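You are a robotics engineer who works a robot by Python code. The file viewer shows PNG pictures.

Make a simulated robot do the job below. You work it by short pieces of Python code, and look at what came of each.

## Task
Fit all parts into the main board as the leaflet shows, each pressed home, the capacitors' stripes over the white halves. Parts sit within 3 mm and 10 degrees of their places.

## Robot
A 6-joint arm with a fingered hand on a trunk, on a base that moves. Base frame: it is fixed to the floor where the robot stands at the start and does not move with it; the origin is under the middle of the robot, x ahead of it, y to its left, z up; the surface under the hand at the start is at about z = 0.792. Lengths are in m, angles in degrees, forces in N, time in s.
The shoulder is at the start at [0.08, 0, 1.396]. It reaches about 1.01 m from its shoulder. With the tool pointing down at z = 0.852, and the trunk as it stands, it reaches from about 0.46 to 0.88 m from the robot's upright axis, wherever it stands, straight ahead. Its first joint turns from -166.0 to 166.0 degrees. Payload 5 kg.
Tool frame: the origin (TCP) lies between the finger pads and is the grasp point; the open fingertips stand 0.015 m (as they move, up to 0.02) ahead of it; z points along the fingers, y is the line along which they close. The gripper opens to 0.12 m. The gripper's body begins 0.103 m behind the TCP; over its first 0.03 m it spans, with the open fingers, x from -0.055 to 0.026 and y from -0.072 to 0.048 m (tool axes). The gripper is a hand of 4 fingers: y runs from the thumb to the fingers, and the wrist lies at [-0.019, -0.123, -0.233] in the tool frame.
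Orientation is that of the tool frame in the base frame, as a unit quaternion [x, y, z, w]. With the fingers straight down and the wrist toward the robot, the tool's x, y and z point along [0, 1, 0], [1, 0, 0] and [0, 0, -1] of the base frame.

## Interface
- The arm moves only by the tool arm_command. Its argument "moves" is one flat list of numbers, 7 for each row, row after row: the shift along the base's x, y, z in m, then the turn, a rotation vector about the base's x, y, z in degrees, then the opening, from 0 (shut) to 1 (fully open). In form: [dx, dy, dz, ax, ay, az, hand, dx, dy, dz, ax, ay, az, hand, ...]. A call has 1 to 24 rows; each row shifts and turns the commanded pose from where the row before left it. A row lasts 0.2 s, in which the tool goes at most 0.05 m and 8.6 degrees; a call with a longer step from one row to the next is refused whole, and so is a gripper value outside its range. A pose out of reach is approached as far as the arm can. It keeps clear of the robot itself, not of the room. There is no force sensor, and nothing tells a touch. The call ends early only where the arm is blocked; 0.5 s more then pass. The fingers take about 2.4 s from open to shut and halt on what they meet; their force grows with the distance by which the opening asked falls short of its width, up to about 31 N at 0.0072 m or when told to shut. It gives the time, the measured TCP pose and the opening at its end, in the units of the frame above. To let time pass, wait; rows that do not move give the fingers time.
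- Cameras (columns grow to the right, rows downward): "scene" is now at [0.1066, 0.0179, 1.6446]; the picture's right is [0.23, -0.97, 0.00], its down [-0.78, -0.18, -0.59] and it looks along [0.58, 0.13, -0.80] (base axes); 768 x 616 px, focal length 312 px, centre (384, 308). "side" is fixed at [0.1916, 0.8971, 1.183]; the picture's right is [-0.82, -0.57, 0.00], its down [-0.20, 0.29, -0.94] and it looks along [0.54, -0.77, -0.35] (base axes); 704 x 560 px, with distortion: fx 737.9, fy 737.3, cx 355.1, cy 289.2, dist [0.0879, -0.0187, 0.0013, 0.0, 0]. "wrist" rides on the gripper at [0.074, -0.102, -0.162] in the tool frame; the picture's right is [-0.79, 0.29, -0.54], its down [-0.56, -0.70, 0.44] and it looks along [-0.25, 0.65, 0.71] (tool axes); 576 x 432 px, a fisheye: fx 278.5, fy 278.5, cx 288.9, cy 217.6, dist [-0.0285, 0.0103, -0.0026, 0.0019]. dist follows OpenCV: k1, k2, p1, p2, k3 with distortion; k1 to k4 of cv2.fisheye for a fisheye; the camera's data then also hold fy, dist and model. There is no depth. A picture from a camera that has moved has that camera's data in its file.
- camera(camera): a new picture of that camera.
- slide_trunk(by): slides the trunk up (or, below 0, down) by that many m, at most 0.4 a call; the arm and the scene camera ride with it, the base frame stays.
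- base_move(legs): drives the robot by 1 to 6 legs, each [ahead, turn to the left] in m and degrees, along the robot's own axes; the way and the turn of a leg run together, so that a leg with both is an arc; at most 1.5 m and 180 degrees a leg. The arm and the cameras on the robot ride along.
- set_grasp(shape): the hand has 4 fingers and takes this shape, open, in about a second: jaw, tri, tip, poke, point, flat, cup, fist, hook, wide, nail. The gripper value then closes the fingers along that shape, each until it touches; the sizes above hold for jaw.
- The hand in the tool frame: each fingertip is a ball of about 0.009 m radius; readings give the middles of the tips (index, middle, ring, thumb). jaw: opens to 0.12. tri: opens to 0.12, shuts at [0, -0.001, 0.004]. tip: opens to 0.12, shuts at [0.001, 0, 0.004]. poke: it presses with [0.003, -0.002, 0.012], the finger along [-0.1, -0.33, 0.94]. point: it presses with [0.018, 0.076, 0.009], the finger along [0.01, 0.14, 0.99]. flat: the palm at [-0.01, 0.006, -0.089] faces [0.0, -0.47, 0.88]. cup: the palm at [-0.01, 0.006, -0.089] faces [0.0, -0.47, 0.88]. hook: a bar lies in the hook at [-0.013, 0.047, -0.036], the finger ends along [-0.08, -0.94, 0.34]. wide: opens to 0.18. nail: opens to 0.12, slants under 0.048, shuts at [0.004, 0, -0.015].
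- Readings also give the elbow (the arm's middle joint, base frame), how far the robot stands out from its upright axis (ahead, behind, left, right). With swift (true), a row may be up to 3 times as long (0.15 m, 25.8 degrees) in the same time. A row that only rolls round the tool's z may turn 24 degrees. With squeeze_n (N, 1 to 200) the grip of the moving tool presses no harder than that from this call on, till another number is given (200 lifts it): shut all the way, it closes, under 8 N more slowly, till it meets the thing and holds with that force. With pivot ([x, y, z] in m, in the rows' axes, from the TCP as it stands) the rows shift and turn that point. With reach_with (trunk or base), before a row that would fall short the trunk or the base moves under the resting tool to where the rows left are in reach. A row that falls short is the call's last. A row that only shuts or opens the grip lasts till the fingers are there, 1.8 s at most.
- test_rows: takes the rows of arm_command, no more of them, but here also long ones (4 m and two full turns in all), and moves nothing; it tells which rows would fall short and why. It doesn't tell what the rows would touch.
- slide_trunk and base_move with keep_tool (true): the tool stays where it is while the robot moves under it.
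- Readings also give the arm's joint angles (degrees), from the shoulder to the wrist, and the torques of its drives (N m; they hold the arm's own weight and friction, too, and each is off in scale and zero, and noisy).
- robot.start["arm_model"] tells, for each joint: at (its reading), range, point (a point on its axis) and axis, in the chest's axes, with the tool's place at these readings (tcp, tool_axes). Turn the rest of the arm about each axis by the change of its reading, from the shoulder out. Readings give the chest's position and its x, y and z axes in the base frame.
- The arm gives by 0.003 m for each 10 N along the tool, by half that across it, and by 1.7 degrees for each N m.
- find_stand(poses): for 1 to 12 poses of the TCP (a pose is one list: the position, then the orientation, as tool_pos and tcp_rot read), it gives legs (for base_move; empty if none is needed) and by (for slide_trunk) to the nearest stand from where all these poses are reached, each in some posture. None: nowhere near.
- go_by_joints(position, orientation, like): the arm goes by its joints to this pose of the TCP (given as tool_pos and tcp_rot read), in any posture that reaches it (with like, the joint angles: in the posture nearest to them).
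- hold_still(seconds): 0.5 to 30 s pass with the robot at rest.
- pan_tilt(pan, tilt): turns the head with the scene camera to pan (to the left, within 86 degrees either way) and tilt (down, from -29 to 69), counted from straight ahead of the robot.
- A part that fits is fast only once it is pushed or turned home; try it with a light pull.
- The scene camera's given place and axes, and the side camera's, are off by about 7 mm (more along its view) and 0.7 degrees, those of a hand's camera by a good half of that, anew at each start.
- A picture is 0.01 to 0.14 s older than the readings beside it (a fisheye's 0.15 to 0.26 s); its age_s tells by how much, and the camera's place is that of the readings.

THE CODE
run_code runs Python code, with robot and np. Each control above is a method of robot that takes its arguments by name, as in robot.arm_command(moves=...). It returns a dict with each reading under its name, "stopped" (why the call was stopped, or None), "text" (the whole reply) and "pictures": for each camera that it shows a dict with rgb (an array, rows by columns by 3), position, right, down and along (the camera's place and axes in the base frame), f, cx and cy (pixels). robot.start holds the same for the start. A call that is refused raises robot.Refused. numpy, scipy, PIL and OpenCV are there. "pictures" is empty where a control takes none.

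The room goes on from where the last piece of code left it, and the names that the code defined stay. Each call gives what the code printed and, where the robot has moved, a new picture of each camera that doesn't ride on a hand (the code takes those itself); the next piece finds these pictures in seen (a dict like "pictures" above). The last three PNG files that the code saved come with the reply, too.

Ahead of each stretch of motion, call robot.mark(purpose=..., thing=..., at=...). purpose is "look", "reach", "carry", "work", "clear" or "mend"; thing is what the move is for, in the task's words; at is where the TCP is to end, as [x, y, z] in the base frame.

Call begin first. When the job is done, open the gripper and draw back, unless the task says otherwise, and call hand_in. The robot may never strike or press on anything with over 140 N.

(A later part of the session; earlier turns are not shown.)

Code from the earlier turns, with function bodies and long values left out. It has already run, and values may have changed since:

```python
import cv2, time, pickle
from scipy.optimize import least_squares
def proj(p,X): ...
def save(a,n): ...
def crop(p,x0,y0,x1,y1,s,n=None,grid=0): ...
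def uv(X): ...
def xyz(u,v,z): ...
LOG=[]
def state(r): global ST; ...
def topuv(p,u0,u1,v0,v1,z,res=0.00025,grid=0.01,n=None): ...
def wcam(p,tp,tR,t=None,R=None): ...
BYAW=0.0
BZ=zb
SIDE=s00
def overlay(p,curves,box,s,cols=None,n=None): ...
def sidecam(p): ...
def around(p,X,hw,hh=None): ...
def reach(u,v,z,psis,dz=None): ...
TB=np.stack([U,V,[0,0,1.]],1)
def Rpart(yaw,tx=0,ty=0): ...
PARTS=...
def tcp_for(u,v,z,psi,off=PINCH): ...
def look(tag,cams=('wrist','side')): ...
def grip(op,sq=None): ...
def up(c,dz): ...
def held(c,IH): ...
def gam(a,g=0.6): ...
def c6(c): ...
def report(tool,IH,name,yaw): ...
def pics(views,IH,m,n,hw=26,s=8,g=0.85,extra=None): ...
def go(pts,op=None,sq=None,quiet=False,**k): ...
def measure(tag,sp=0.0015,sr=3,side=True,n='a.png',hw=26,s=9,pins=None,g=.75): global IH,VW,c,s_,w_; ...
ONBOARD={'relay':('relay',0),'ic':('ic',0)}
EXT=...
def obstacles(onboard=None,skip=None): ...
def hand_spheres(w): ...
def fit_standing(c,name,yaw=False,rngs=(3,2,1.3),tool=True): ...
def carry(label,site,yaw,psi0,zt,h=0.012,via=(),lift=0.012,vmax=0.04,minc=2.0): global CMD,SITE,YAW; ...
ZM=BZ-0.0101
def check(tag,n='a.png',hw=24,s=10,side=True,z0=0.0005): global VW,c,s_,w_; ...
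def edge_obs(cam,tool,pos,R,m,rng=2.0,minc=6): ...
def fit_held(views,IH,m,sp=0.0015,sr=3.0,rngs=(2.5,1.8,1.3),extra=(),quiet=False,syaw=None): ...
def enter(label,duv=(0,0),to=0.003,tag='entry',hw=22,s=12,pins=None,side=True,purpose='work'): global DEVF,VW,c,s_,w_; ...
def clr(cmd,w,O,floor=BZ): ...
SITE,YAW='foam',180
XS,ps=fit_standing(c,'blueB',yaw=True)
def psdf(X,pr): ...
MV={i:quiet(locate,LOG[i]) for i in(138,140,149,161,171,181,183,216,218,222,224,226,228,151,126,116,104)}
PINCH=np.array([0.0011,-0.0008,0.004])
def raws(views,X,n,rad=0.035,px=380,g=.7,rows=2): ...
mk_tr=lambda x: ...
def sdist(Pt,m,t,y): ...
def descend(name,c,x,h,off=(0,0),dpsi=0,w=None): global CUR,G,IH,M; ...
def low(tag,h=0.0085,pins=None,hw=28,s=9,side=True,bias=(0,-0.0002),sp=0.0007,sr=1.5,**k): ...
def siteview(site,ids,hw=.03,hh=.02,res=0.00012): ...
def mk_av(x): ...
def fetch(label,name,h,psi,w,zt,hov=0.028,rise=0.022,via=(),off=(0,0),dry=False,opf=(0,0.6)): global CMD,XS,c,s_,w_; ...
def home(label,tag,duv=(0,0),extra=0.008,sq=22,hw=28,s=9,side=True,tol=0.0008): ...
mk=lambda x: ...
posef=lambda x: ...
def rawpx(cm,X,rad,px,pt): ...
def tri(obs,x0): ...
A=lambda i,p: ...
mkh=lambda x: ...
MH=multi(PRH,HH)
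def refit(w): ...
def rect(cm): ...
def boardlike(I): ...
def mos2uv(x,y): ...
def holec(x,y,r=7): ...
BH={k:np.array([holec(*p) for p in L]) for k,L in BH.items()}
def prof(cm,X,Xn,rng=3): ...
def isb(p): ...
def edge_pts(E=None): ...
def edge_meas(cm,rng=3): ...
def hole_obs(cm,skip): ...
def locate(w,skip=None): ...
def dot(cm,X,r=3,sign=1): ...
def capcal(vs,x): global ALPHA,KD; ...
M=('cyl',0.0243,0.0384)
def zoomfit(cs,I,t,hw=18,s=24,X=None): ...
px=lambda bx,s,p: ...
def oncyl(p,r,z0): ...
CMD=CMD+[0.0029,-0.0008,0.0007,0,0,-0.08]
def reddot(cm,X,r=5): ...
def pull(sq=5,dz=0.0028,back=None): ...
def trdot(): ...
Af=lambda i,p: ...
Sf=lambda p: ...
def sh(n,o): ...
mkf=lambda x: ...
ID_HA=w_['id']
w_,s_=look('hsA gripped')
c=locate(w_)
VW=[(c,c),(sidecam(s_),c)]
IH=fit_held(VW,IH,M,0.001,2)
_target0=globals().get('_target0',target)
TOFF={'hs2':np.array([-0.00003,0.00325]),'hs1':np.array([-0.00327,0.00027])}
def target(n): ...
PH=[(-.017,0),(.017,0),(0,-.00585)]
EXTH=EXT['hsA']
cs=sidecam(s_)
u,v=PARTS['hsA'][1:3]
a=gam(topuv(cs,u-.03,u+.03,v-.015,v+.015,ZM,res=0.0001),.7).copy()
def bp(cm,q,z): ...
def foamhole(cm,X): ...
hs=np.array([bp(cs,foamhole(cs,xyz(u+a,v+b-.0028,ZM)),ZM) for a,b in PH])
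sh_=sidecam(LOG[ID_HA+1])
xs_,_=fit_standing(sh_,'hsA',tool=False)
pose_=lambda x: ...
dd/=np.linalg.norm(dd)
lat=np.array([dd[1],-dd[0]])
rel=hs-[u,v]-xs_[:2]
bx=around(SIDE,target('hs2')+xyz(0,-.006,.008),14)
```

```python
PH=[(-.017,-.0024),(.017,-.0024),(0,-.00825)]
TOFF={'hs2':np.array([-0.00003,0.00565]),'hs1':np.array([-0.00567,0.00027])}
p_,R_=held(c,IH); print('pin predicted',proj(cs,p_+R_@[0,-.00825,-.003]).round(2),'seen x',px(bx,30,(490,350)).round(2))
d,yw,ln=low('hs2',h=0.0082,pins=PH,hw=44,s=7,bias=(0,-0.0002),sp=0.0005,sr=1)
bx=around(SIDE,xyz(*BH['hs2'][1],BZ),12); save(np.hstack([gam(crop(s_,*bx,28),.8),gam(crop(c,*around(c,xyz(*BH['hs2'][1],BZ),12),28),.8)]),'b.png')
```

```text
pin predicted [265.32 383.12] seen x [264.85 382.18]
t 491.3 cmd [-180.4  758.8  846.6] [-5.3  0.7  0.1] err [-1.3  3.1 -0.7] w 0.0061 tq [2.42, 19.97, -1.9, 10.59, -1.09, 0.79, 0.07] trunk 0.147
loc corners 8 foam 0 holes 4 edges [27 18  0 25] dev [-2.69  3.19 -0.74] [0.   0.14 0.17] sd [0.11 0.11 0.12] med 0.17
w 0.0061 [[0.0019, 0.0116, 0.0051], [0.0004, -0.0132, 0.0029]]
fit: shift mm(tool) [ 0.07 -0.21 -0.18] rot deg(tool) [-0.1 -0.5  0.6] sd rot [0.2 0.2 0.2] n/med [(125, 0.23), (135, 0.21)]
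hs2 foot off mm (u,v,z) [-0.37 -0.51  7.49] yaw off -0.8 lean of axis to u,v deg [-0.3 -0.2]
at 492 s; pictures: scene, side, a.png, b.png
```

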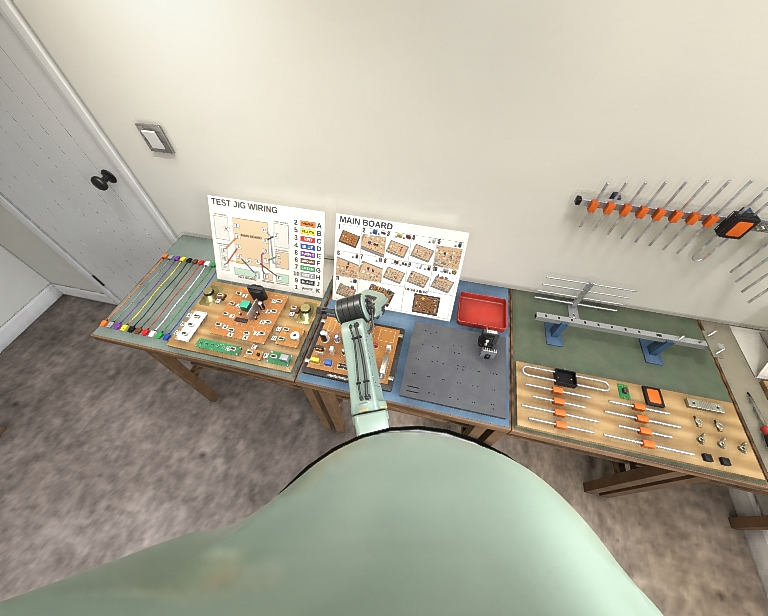

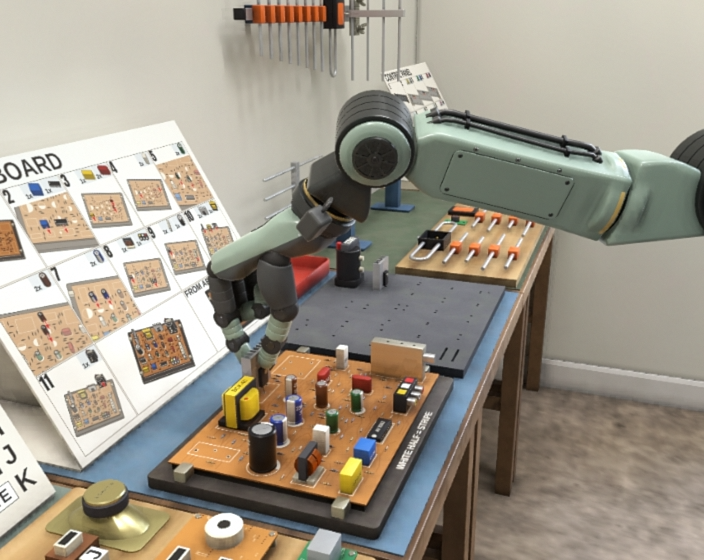

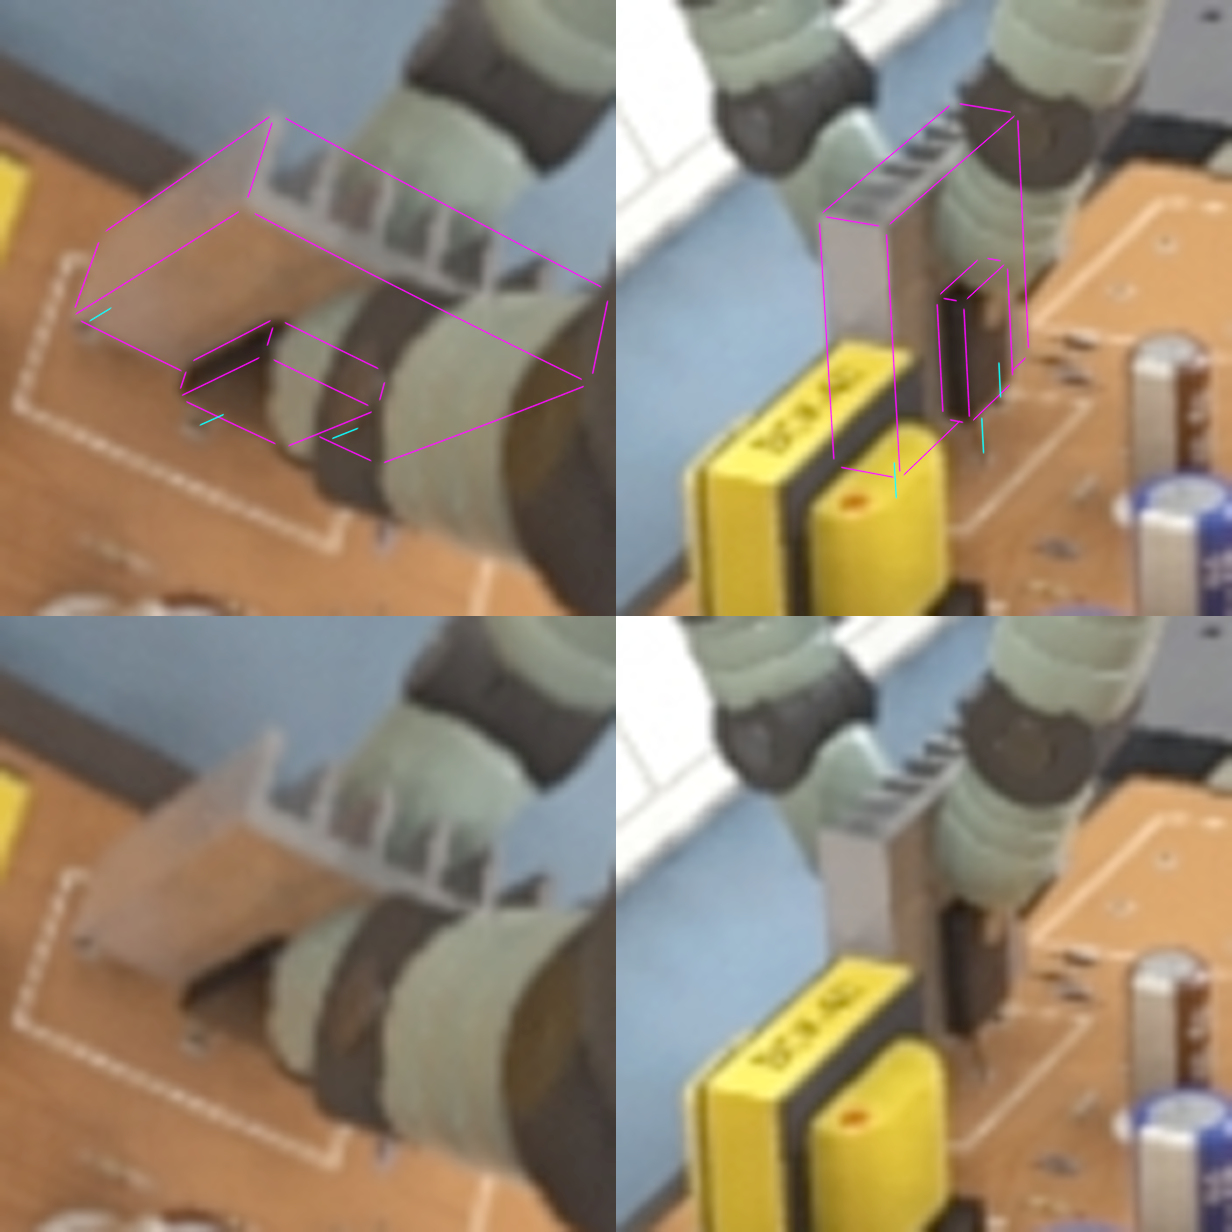

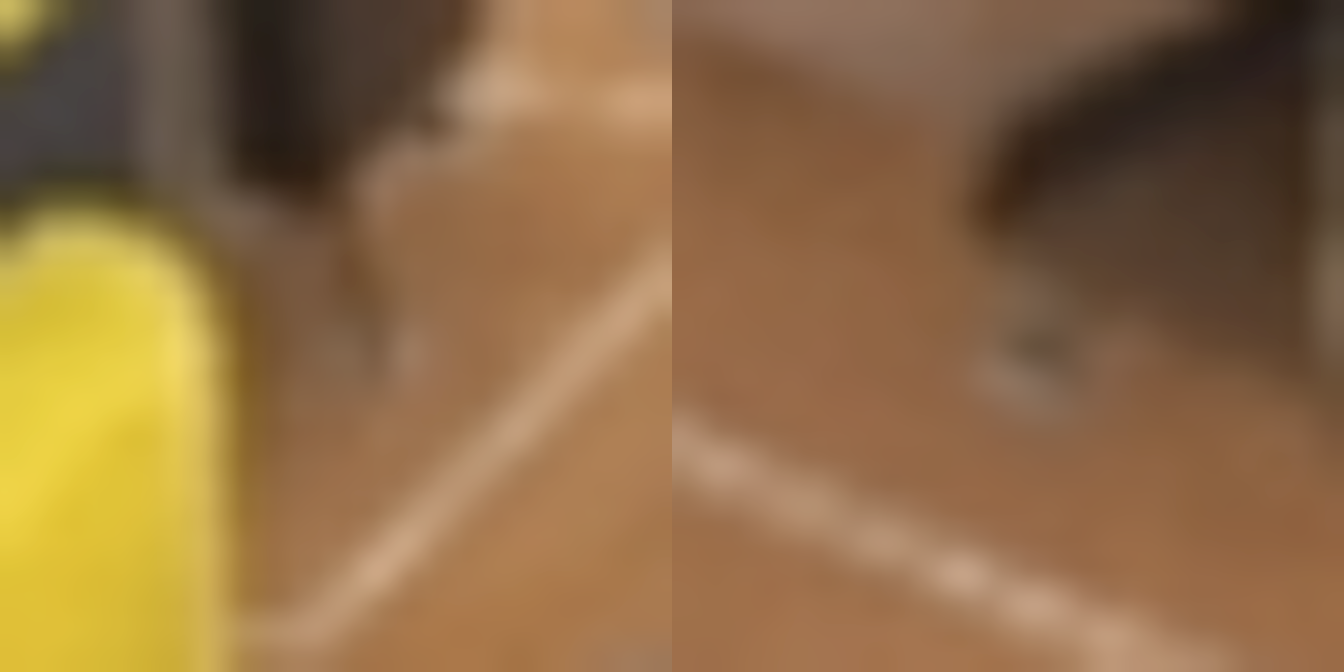

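```python
d,load=enter('heat sink',duv=(0.0003,0.0),to=0.0022,pins=PH,hw=44,s=7)
```

```text
t 492.5 cmd [-180.1  758.8  841.3] [-5.3  0.7  0.1] err [-2.   3.4  1.9] w 0.0064 tq [2.27, 17.13, -1.81, 8.63, -0.97, 0.32, -0.06] trunk 0.147
loc corners 8 foam 0 holes 4 edges [26 16  0 23] dev [-2.22  3.92  1.89] [-0.08 -0.06  0.22] sd [0.11 0.1  0.12] med 0.22
fit: shift mm(tool) [ 0.05  0.25 -0.12] rot deg(tool) [1.7 0.8 0.1] sd rot [0.2 0.2 0.3] n/med [(108, 0.19), (132, 0.22)]
hs2 foot off mm (u,v,z) [ 0.01 -0.41  4.96] yaw off -0.9 lean of axis to u,v deg [0.5 1.6]
load ~ 8.8 [[0.0019, 0.0116, 0.0051], [0.0004, -0.0132, 0.0029]]
at 493 s; pictures: scene, side, a.png
```

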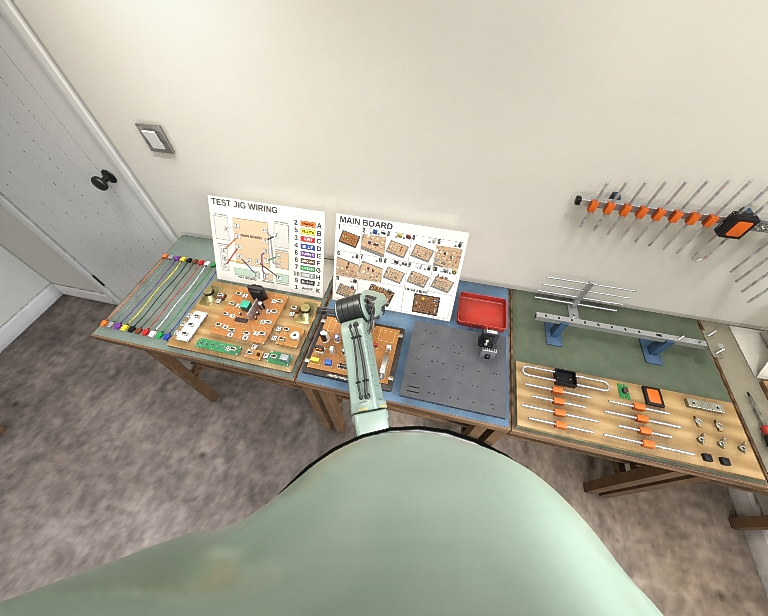

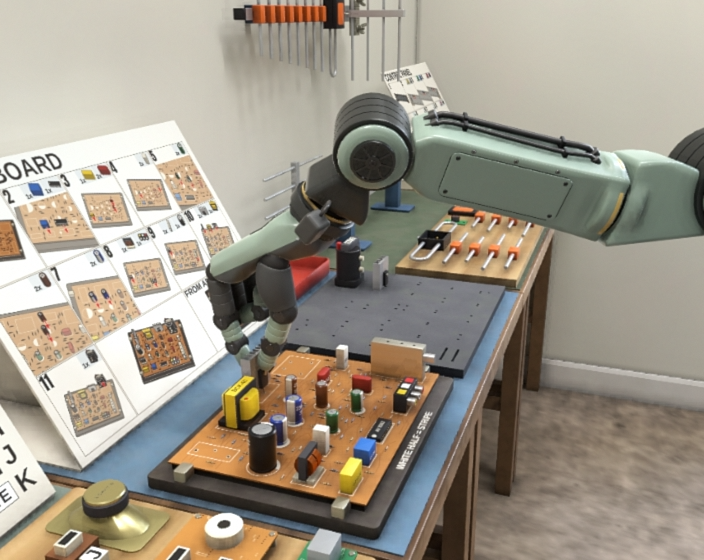

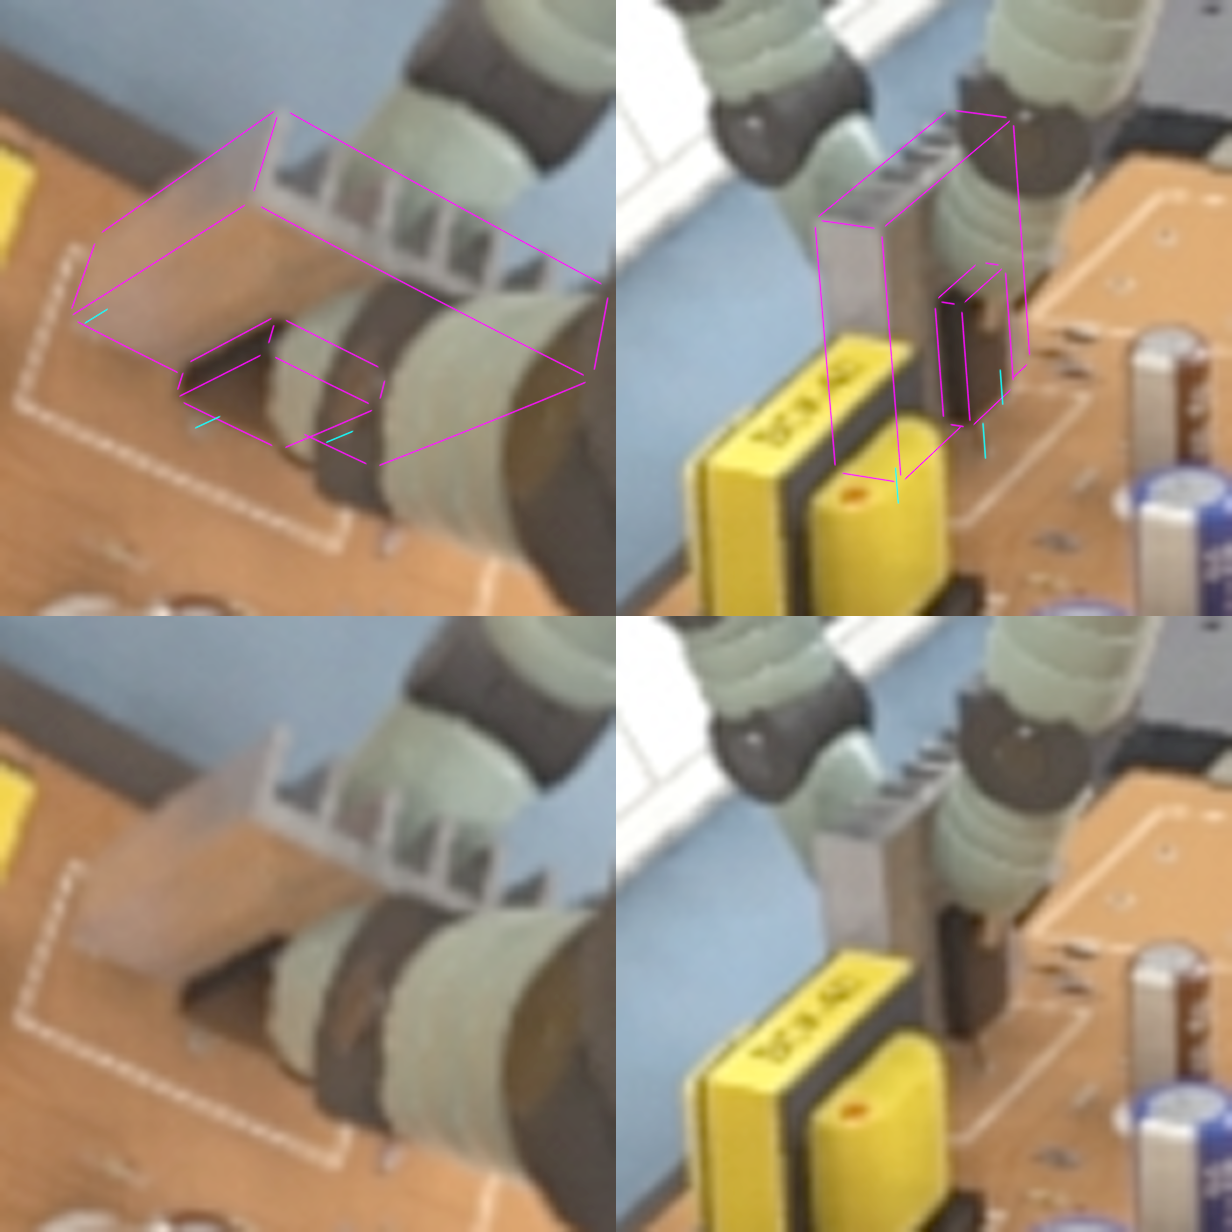

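```python
home('heat sink','hs2',duv=(-0.0001,-0.0021),extra=0.0085,sq=24,hw=44,s=7,tol=0.0009)
I=(c['tR'].T@(target(SITE)-c['tp']),c['tR'].T@Rpart(YAW+BYAW)); I=fit_held(VW,I,M,0.001,2); report(c,I,SITE,YAW)
```

```text
t 494.5 cmd [-180.2  756.7  830.6] [-5.3  0.7  0.1] err [-2.8  4.4  7.6] w 0.0039 tq [1.84, 10.92, -1.9, 5.14, -0.05, -0.85, -0.06] trunk 0.147
loc corners 6 foam 0 holes 4 edges [25 17  0 21] dev [-2.55  5.42  7.36] [0.1  0.07 0.13] sd [0.1  0.11 0.13] med 0.18
w 0.0039 load N ~ 27.0 tool over board 35.3 foot if unmoved [ 0.  -0.3 -0.4]
hs2 seat mm [-0.3   0.01  0.48] [115, 124]
[[0.0019, 0.0116, 0.0051], [-0.0002, -0.013, 0.0029]]
fit: shift mm(tool) [-0.21  0.27  0.17] rot deg(tool) [1.4 0.4 0.6] sd rot [0.2 0.2 0.3] n/med [(116, 0.21), (127, 0.23)]
hs2 foot off mm (u,v,z) [-0.34 -0.43  0.32] yaw off -0.6 lean of axis to u,v deg [0.5 1.4]
t 496.6 cmd [-180.1  758.5  842.1] [-5.3  0.7  0.1] err [-2.5  2.2 -2.4] w 0.0051 tq [3.52, 22.06, -1.96, 12.25, -1.53, 1.04, 0.0] trunk 0.147
loc corners 6 foam 0 holes 5 edges [26 17  0 22] dev [-2.74  3.71 -1.68] [-0.09 -0.1   0.25] sd [0.1  0.11 0.12] med 0.14
w 0.003 load N ~ -3.1 tool over board 37.8 foot if unmoved [ 0.  -0.4  2.1]
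hs2 seat mm [-0.03 -0.66  0.68] [121, 128]
fit: shift mm(tool) [-0.18 -0.85 -0.64] rot deg(tool) [-0.6  0.4  0.9] sd rot [0.2 0.2 0.3] n/med [(124, 0.21), (135, 0.23)]
hs2 foot off mm (u,v,z) [-0.06 -0.55  0.63] yaw off -0.9 lean of axis to u,v deg [ 0.3 -0.6]
at 497 s; pictures: scene, side, b.png, c.png
```

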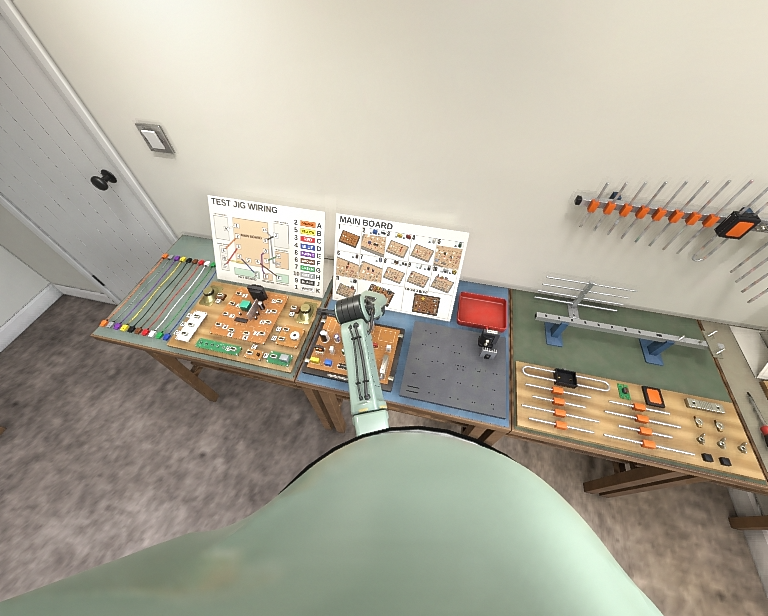

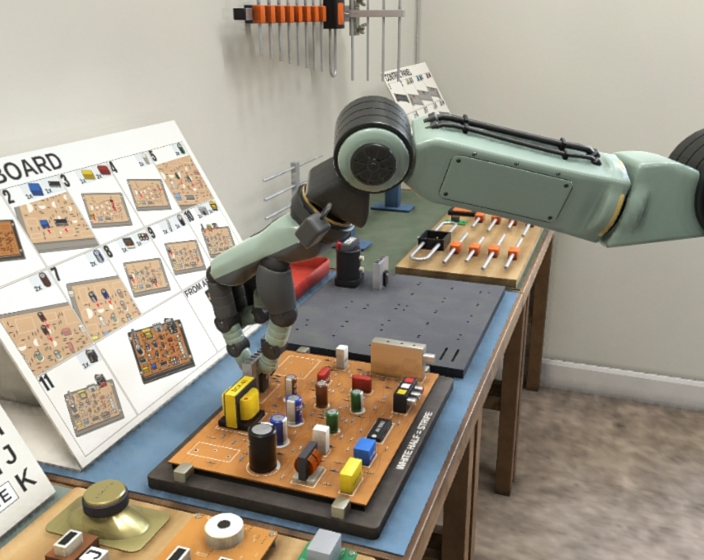

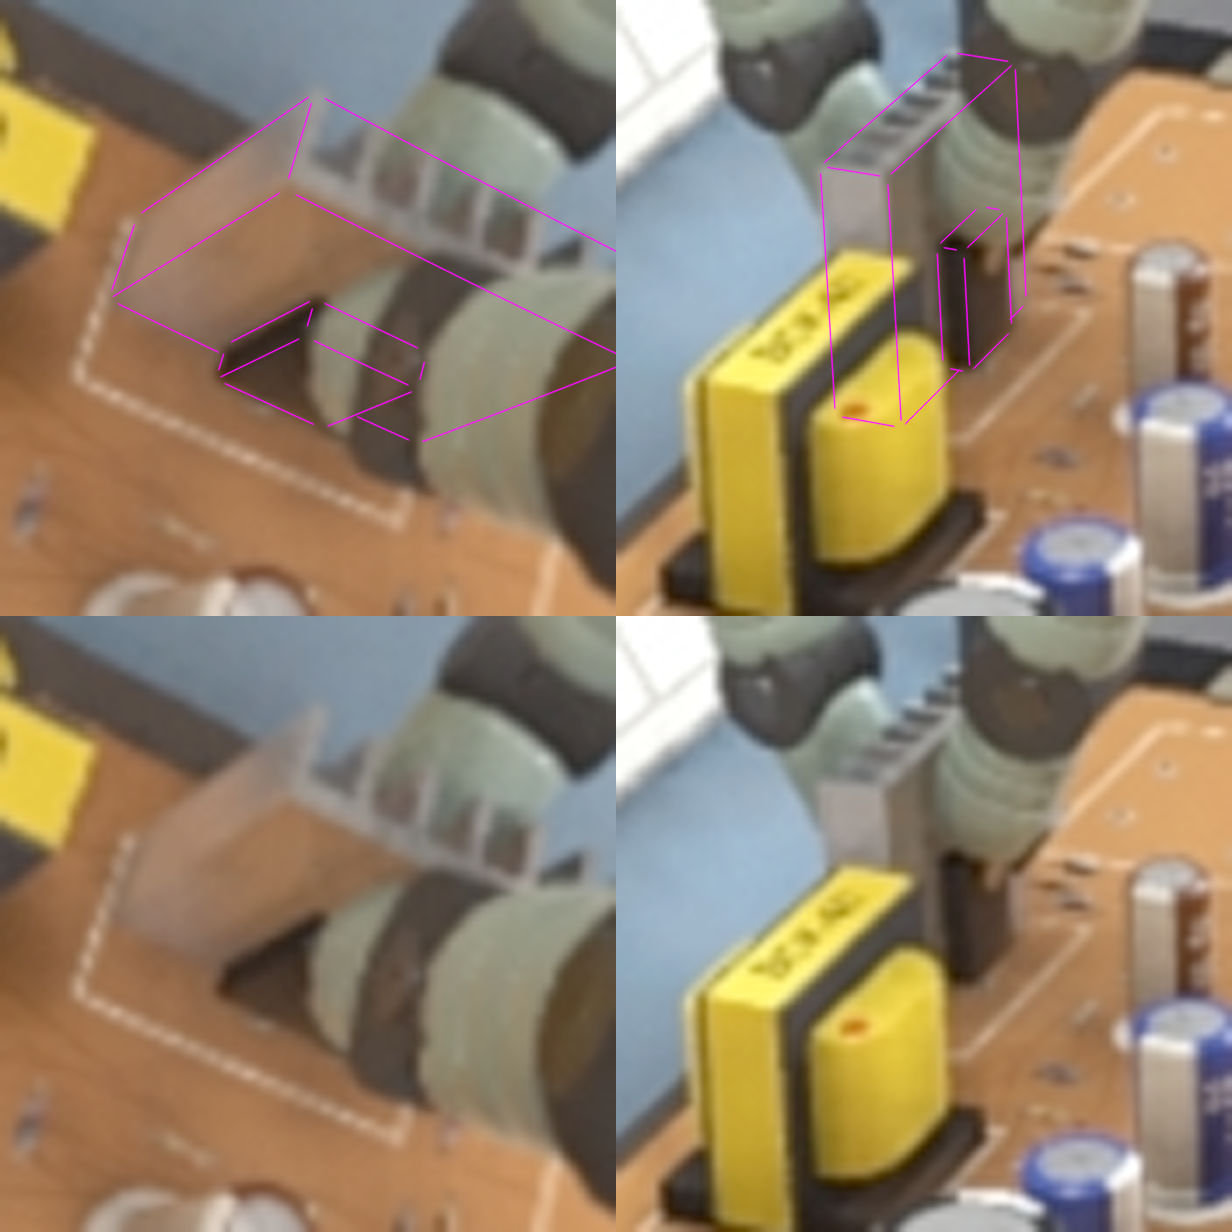

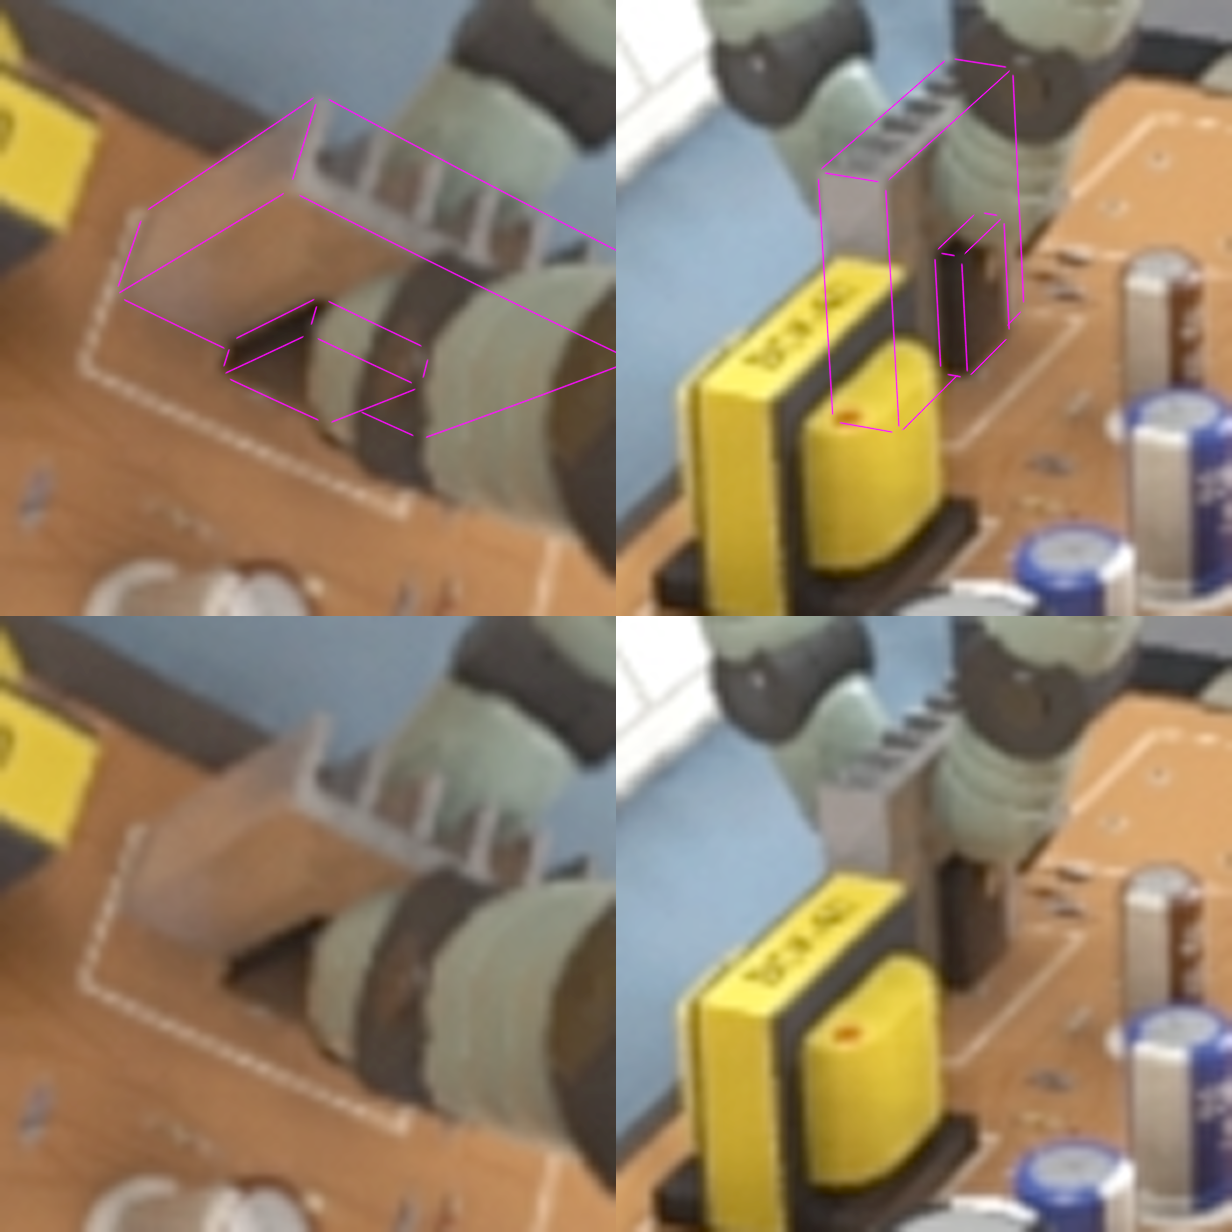

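```python
ch=MV[ID_HA]; sh_=sidecam(LOG[ID_HA+1]); u,v=PARTS['hsA'][1:3]
I=(ch['tR'].T@(xyz(u,v,ZM)-ch['tp']),ch['tR'].T@Rpart(0)); I=fit_held([(ch,ch),(sh_,ch)],I,MH,0.001,2); print('on mat',((uv(held(ch,I)[0])-[u,v,ZM])*1e3).round(2),np.degrees((TB.T@held(ch,I)[1])[:2,2]).round(1))
def sidez(cm,P,yaw,m,free=(1,2),tool=None,H=None):
    x=np.zeros(3)
    for rng in(2,1.5,1.2):
        o=edge_obs(cm,tool,P+xyz(*x),Rpart(yaw),m,rng)
        if H is not None: o=o[o[:,2]>H]
        x=least_squares(lambda x:np.r_[((proj(cm,P+xyz(*x)+o[:,:3]@Rpart(yaw).T)-o[:,3:5])*o[:,5:7]).sum(1)*o[:,7]/.4,x[0]/1e-5,x[1:]/.002],x,loss='cauchy',x_scale=.001).x
    return (x*1e3).round(2),len(o)
print('side only, mat A',sidez(sh_,xyz(u-.0001,v,ZM),0,MH,H=.03), 'mat B',sidez(sh_,xyz(*PARTS['hsB'][1:3],ZM),0,MH,H=.03))
for i in (-5,-3,-1): print(LOG[i]['tag'],sidez(sidecam(LOG[i]),target('hs2')+[0,0,.005 if i==-5 else 0],BYAW,MH,tool=c,H=.03))
print('foam holes z check: u residual',((hs[:,0]-u-np.array([-.017,.017,0]))*1e3).round(2))
```

```text
fit: shift mm(tool) [ 0.3  -0.16  0.05] rot deg(tool) [ 0.1  0.1 -0.5] sd rot [0.2 0.2 0.2] n/med [(160, 0.25), (204, 0.17)]
on mat [-0.38 -0.21 -0.05] [0.1 0.1]
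side only, mat A (array([ 0.  , -0.18, -0.26]), 87) mat B (array([-0.  , -0.09, -0.69]), 72)
entry (array([0.  , 0.82, 0.38]), 41)
hs2 pressed (array([0.  , 0.44, 0.69]), 42)
hs2 pulled (array([ 0.  , -0.82,  0.81]), 45)
foam holes z check: u residual [-0.24 -0.58  0.02]
at 497 s; pictures: none, as the robot has not moved
```

```python
robot.mark(purpose='work',thing='heat sink',at=xyz(*up(CMD,-0.003)[:3]).tolist())
go([CMD+[0,-0.0002,-0.0022,0,0,0],CMD+[-0.0001,-0.0029,-0.0138,0,0,0]],vmax=0.003,sq=30)
x=check('hs2 pressed2',n='b.png',hw=44,s=7)
I=(c['tR'].T@(target(SITE)-c['tp']),c['tR'].T@Rpart(YAW+BYAW)); I=fit_held(VW,I,M,0.001,2); report(c,I,SITE,YAW); print(sidez(sidecam(s_),target('hs2'),BYAW,MH,tool=c,H=.03))
```

```text
t 498.7 cmd [-180.2  755.6  828.3] [-5.3  0.7  0.1] err [-2.4  4.1  9.7] w 0.0041 tq [1.11, 9.04, -1.95, 3.12, 0.03, -1.46, -0.18] trunk 0.147
loc corners 6 foam 0 holes 5 edges [25 17  0 20] dev [-2.89  6.31  9.71] [0.18 0.16 0.07] sd [0.1  0.1  0.12] med 0.11
w 0.0041 load N ~ 34.8 tool over board 35.4 foot if unmoved [-0.4 -0.5 -0.3]
hs2 seat mm [-0.21 -0.45  0.33] [122, 115]
fit: shift mm(tool) [ 0.07 -0.79 -0.39] rot deg(tool) [-0.1  0.3  1.4] sd rot [0.2 0.2 0.3] n/med [(129, 0.25), (123, 0.24)]
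hs2 foot off mm (u,v,z) [-0.3  -0.7   0.38] yaw off -1.4 lean of axis to u,v deg [ 0.3 -0.2]
(array([ 0.  , -0.64,  0.07]), 49)
at 499 s; pictures: scene, side, b.png
```

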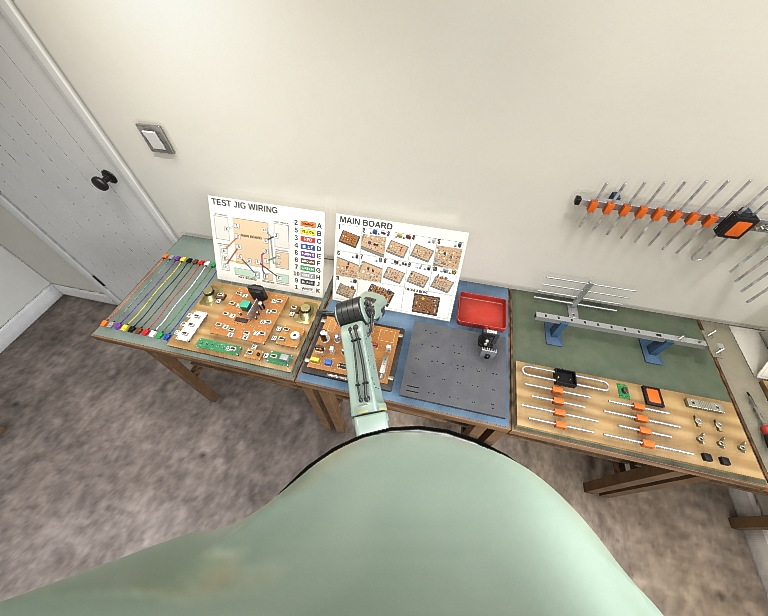

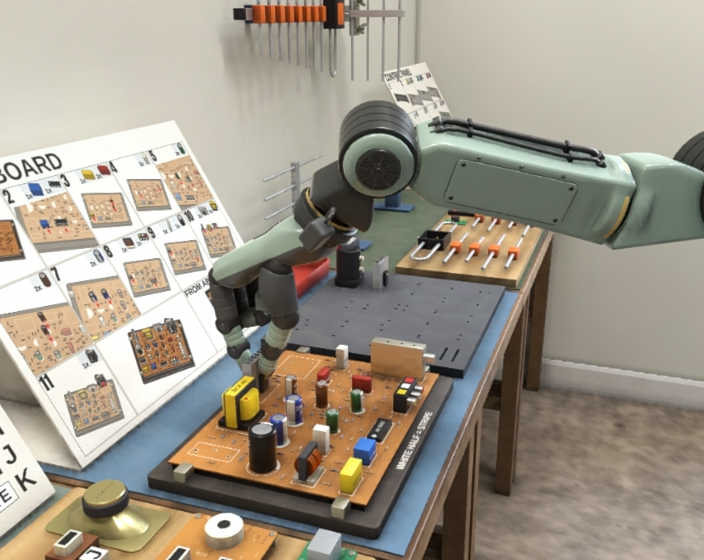

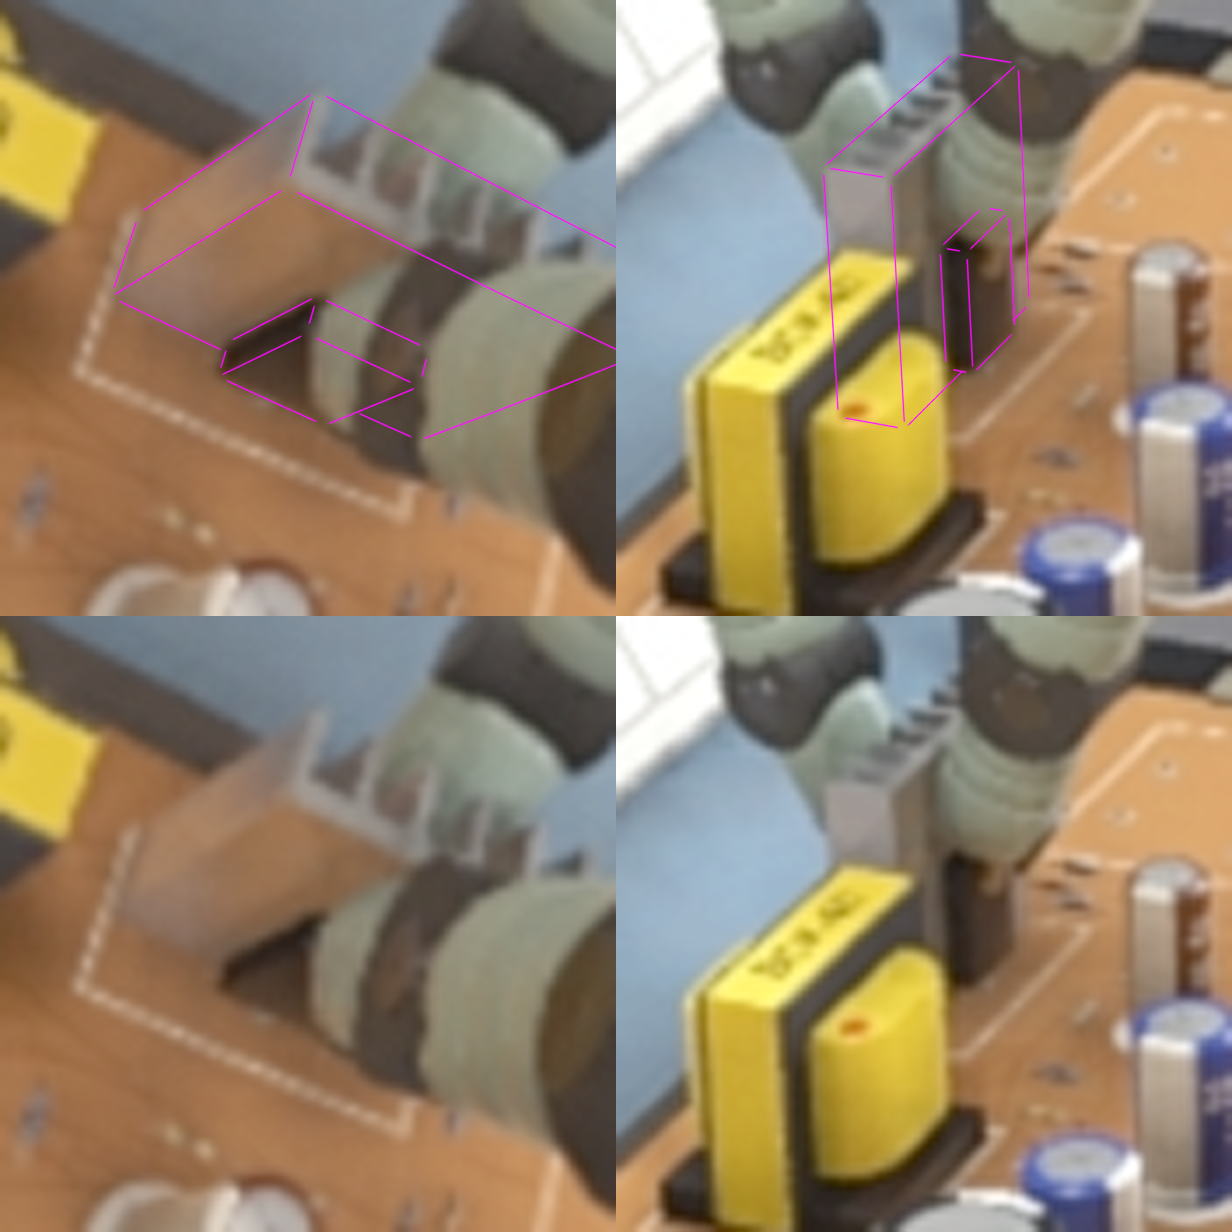

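```python
EXT['hsA']=EXTH
TOFF={'hs2':np.array([-0.00003,0.0052]),'hs1':np.array([-0.00537,0.00027])}; PH=[(-.017,-.0021),(.017,-.0021),(0,-.00795)]
ob=dict(ONBOARD); ob['hsA']=('hs2',0); t1=uv(target('hs1'))
for h in(.034,.036):
    g=c6(tcp_for(PARTS['hsB'][1],PARTS['hsB'][2]-.0012,ZM+h,-91.5,PINCH)); print('pick',[clr(g,w,obstacles(ob,'hsB'),ZM)[0] for w in(.037,.054)],reach(*g[:3],[-91.5])[0][1:])
    for psi in(-1.5,-6,4):
        p=c6(tcp_for(t1[0]+.0012,t1[1],BZ+h-.0015,psi,PINCH)); print(h,psi,'place',[clr(p,w,obstacles(ob,'hsB'))[0] for w in(.037,.046,.051)],clr(p+[0,.003,0,0,0,0],.051,obstacles(ob,'hsB'))[0])
```

```text
pick [[(20.2, 'fb'), (225.8, 'tuner')], [(24.6, 'fb'), (225.8, 'tuner')]] (np.float64(0.0), [7.0, 21.0, 78.0, -37.0, -94.0, 80.0])
0.034 -1.5 place [[(0.3, 'big'), (28.5, 'blueB')], [(-2.9, 'big'), (26.9, 'blueB')], [(-4.8, 'big'), (26.0, 'blueB')]] [(-2.6, 'big'), (27.1, 'blueB')]
0.034 -6 place [[(0.3, 'big'), (30.5, 'blueB')], [(-2.9, 'big'), (29.2, 'blueB')], [(-4.8, 'big'), (28.4, 'blueB')]] [(-2.6, 'big'), (29.6, 'blueB')]
0.034 4 place [[(0.8, 'big'), (26.2, 'blueB')], [(-2.3, 'big'), (24.1, 'blueB')], [(-3.9, 'big'), (23.1, 'blueB')]] [(-2.0, 'big'), (24.1, 'blueB')]
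pick [[(20.4, 'fb'), (227.0, 'tuner')], [(24.8, 'fb'), (227.0, 'tuner')]] (np.float64(0.0), [7.0, 21.0, 78.0, -37.0, -94.0, 80.0])
0.036 -1.5 place [[(1.5, 'big'), (29.2, 'blueB')], [(-2.0, 'big'), (27.4, 'blueB')], [(-4.4, 'big'), (26.5, 'blueB')]] [(-1.6, 'big'), (27.7, 'blueB')]
0.036 -6 place [[(1.5, 'big'), (31.1, 'blueB')], [(-2.0, 'big'), (29.6, 'blueB')], [(-4.4, 'big'), (28.9, 'blueB')]] [(-1.5, 'big'), (30.0, 'blueB')]
0.036 4 place [[(2.1, 'big'), (27.0, 'blueB')], [(-1.3, 'big'), (24.9, 'blueB')], [(-3.5, 'big'), (23.7, 'blueB')]] [(-0.8, 'big'), (25.0, 'blueB')]
at 499 s; pictures: none, as the robot has not moved
```

```python
ims=[]
for iw in (165,175):
    cw=refit(LOG[iw]); cs_=sidecam(LOG[iw+1]); T=LOG[iw]['st']['fingertips']; print(T[0],T[3],LOG[iw]['st']['width'],LOG[iw]['st']['cmd'].round(3))
    w=-2*(T[3][1]+.009); S_=hand_spheres(w)[15:25]; cur=[]
    for s in S_:
        C_=cw['tp']+cw['tR']@s[:3]; e1=np.cross(C_-cs_['position'],[0,0,1]); e1/=np.linalg.norm(e1); e2=np.cross(e1,C_-cs_['position']); e2/=np.linalg.norm(e2); tt=np.linspace(0,2*np.pi,30)
        cur.append(C_+s[3]*(np.outer(np.cos(tt),e1)+np.outer(np.sin(tt),e2)))
    bx=around(cs_,cw['tp']+cw['tR']@[0,-.02,-.01],36); ims+=[np.vstack([gam(overlay(cs_,cur[::2],bx,9),.7),gam(crop(cs_,*bx,9),.7)])]
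save(np.hstack(ims),'a.png')
```

```text
[0.0023, 0.0114, 0.0054] [0.0002, -0.0151, 0.0029] 0.0089 [-0.185  0.72   0.836 29.28   3.259  1.207]
[0.0019, 0.0126, 0.0046] [0.0022, -0.0172, 0.004] 0.0122 [-0.225  0.699  0.836 34.381  3.014  1.809]
at 499 s; pictures: a.png
```

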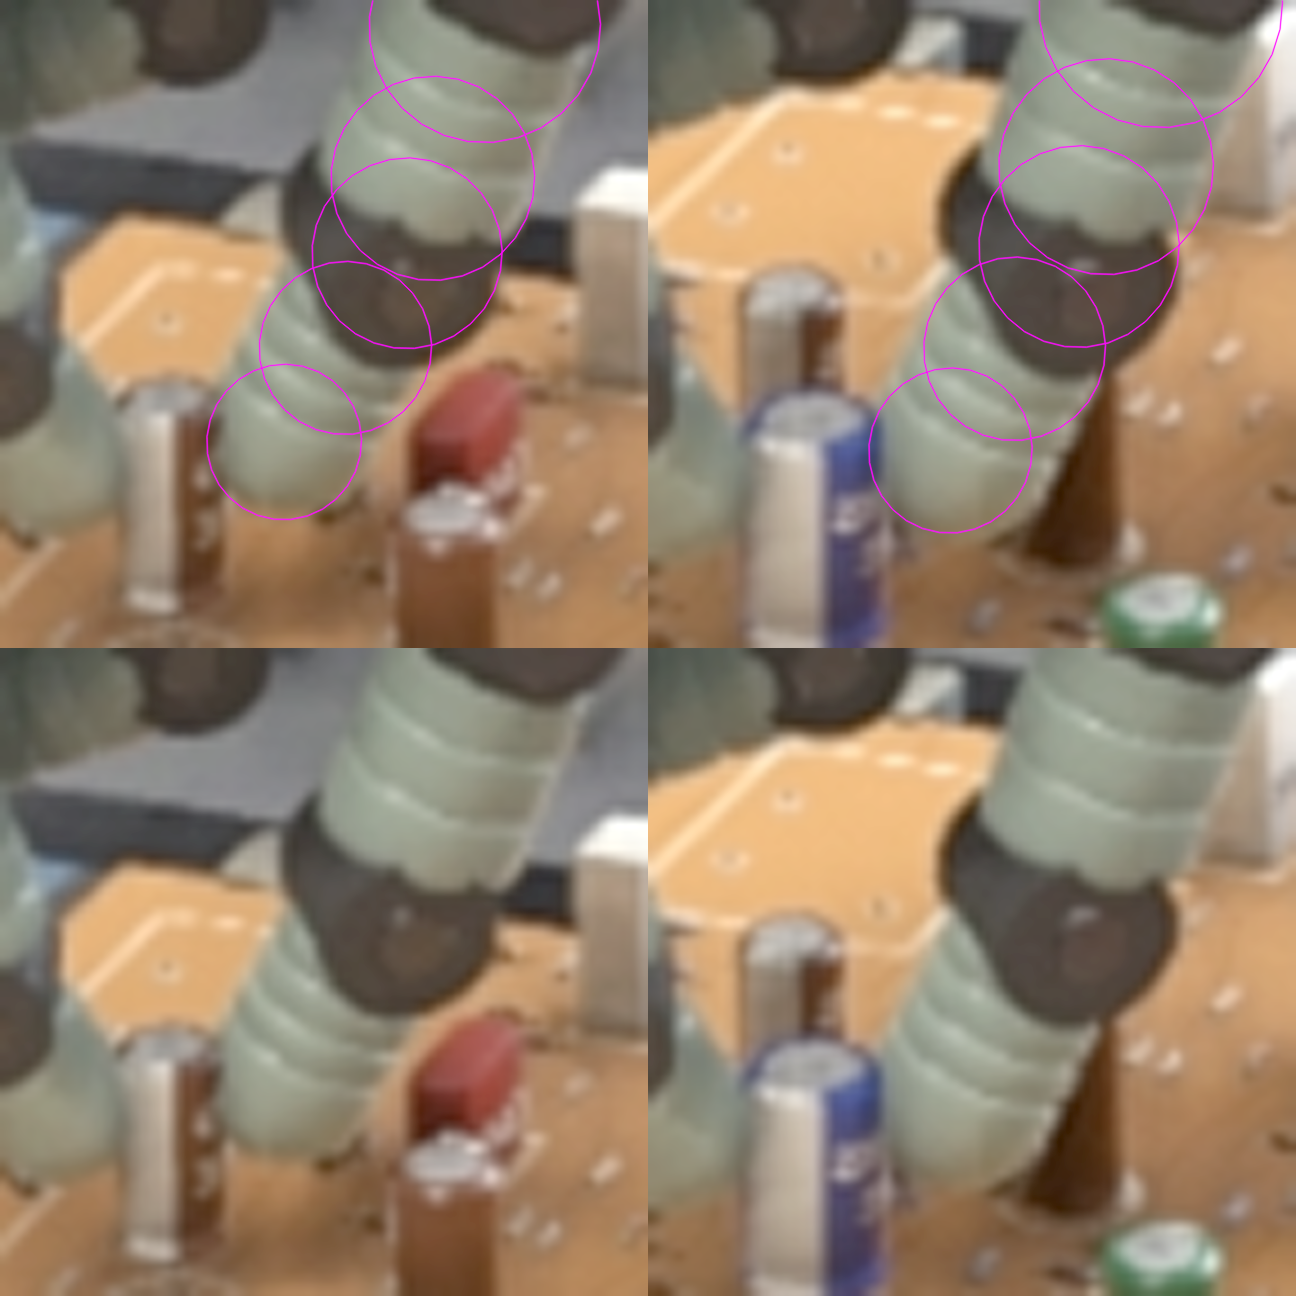

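```python
ims=[]
for iw in (270,310):
    w=LOG[iw]; cw=wcam(w,np.zeros(3),np.eye(3)); T=w['st']['fingertips']; print(w['tag'],T[0],T[3])
    S_=hand_spheres(-2*(T[3][1]+.009))[15:25]; cur=[]
    for s in S_:
        C_=s[:3]; e1=np.cross(C_-cw['position'],[0,0,1]); e1/=np.linalg.norm(e1); e2=np.cross(e1,C_-cw['position']); e2/=np.linalg.norm(e2); tt=np.linspace(0,2*np.pi,30)
        cur.append(C_+s[3]*(np.outer(np.cos(tt),e1)+np.outer(np.sin(tt),e2)))
    bx=around(cw,np.array([0,T[3][1]-.008,-.012]),40); ims+=[np.vstack([gam(overlay(cw,cur[::2],bx,8),.7),gam(crop(cw,*bx,8),.7)])]
save(np.hstack(ims),'a.png')
```

```text
tuner over site [0.002, 0.0148, 0.004] [0.0001, -0.012, 0.0037]
tr over site [0.0015, 0.0259, 0.0046] [-0.0002, -0.0269, 0.0022]
at 499 s; pictures: a.png
```

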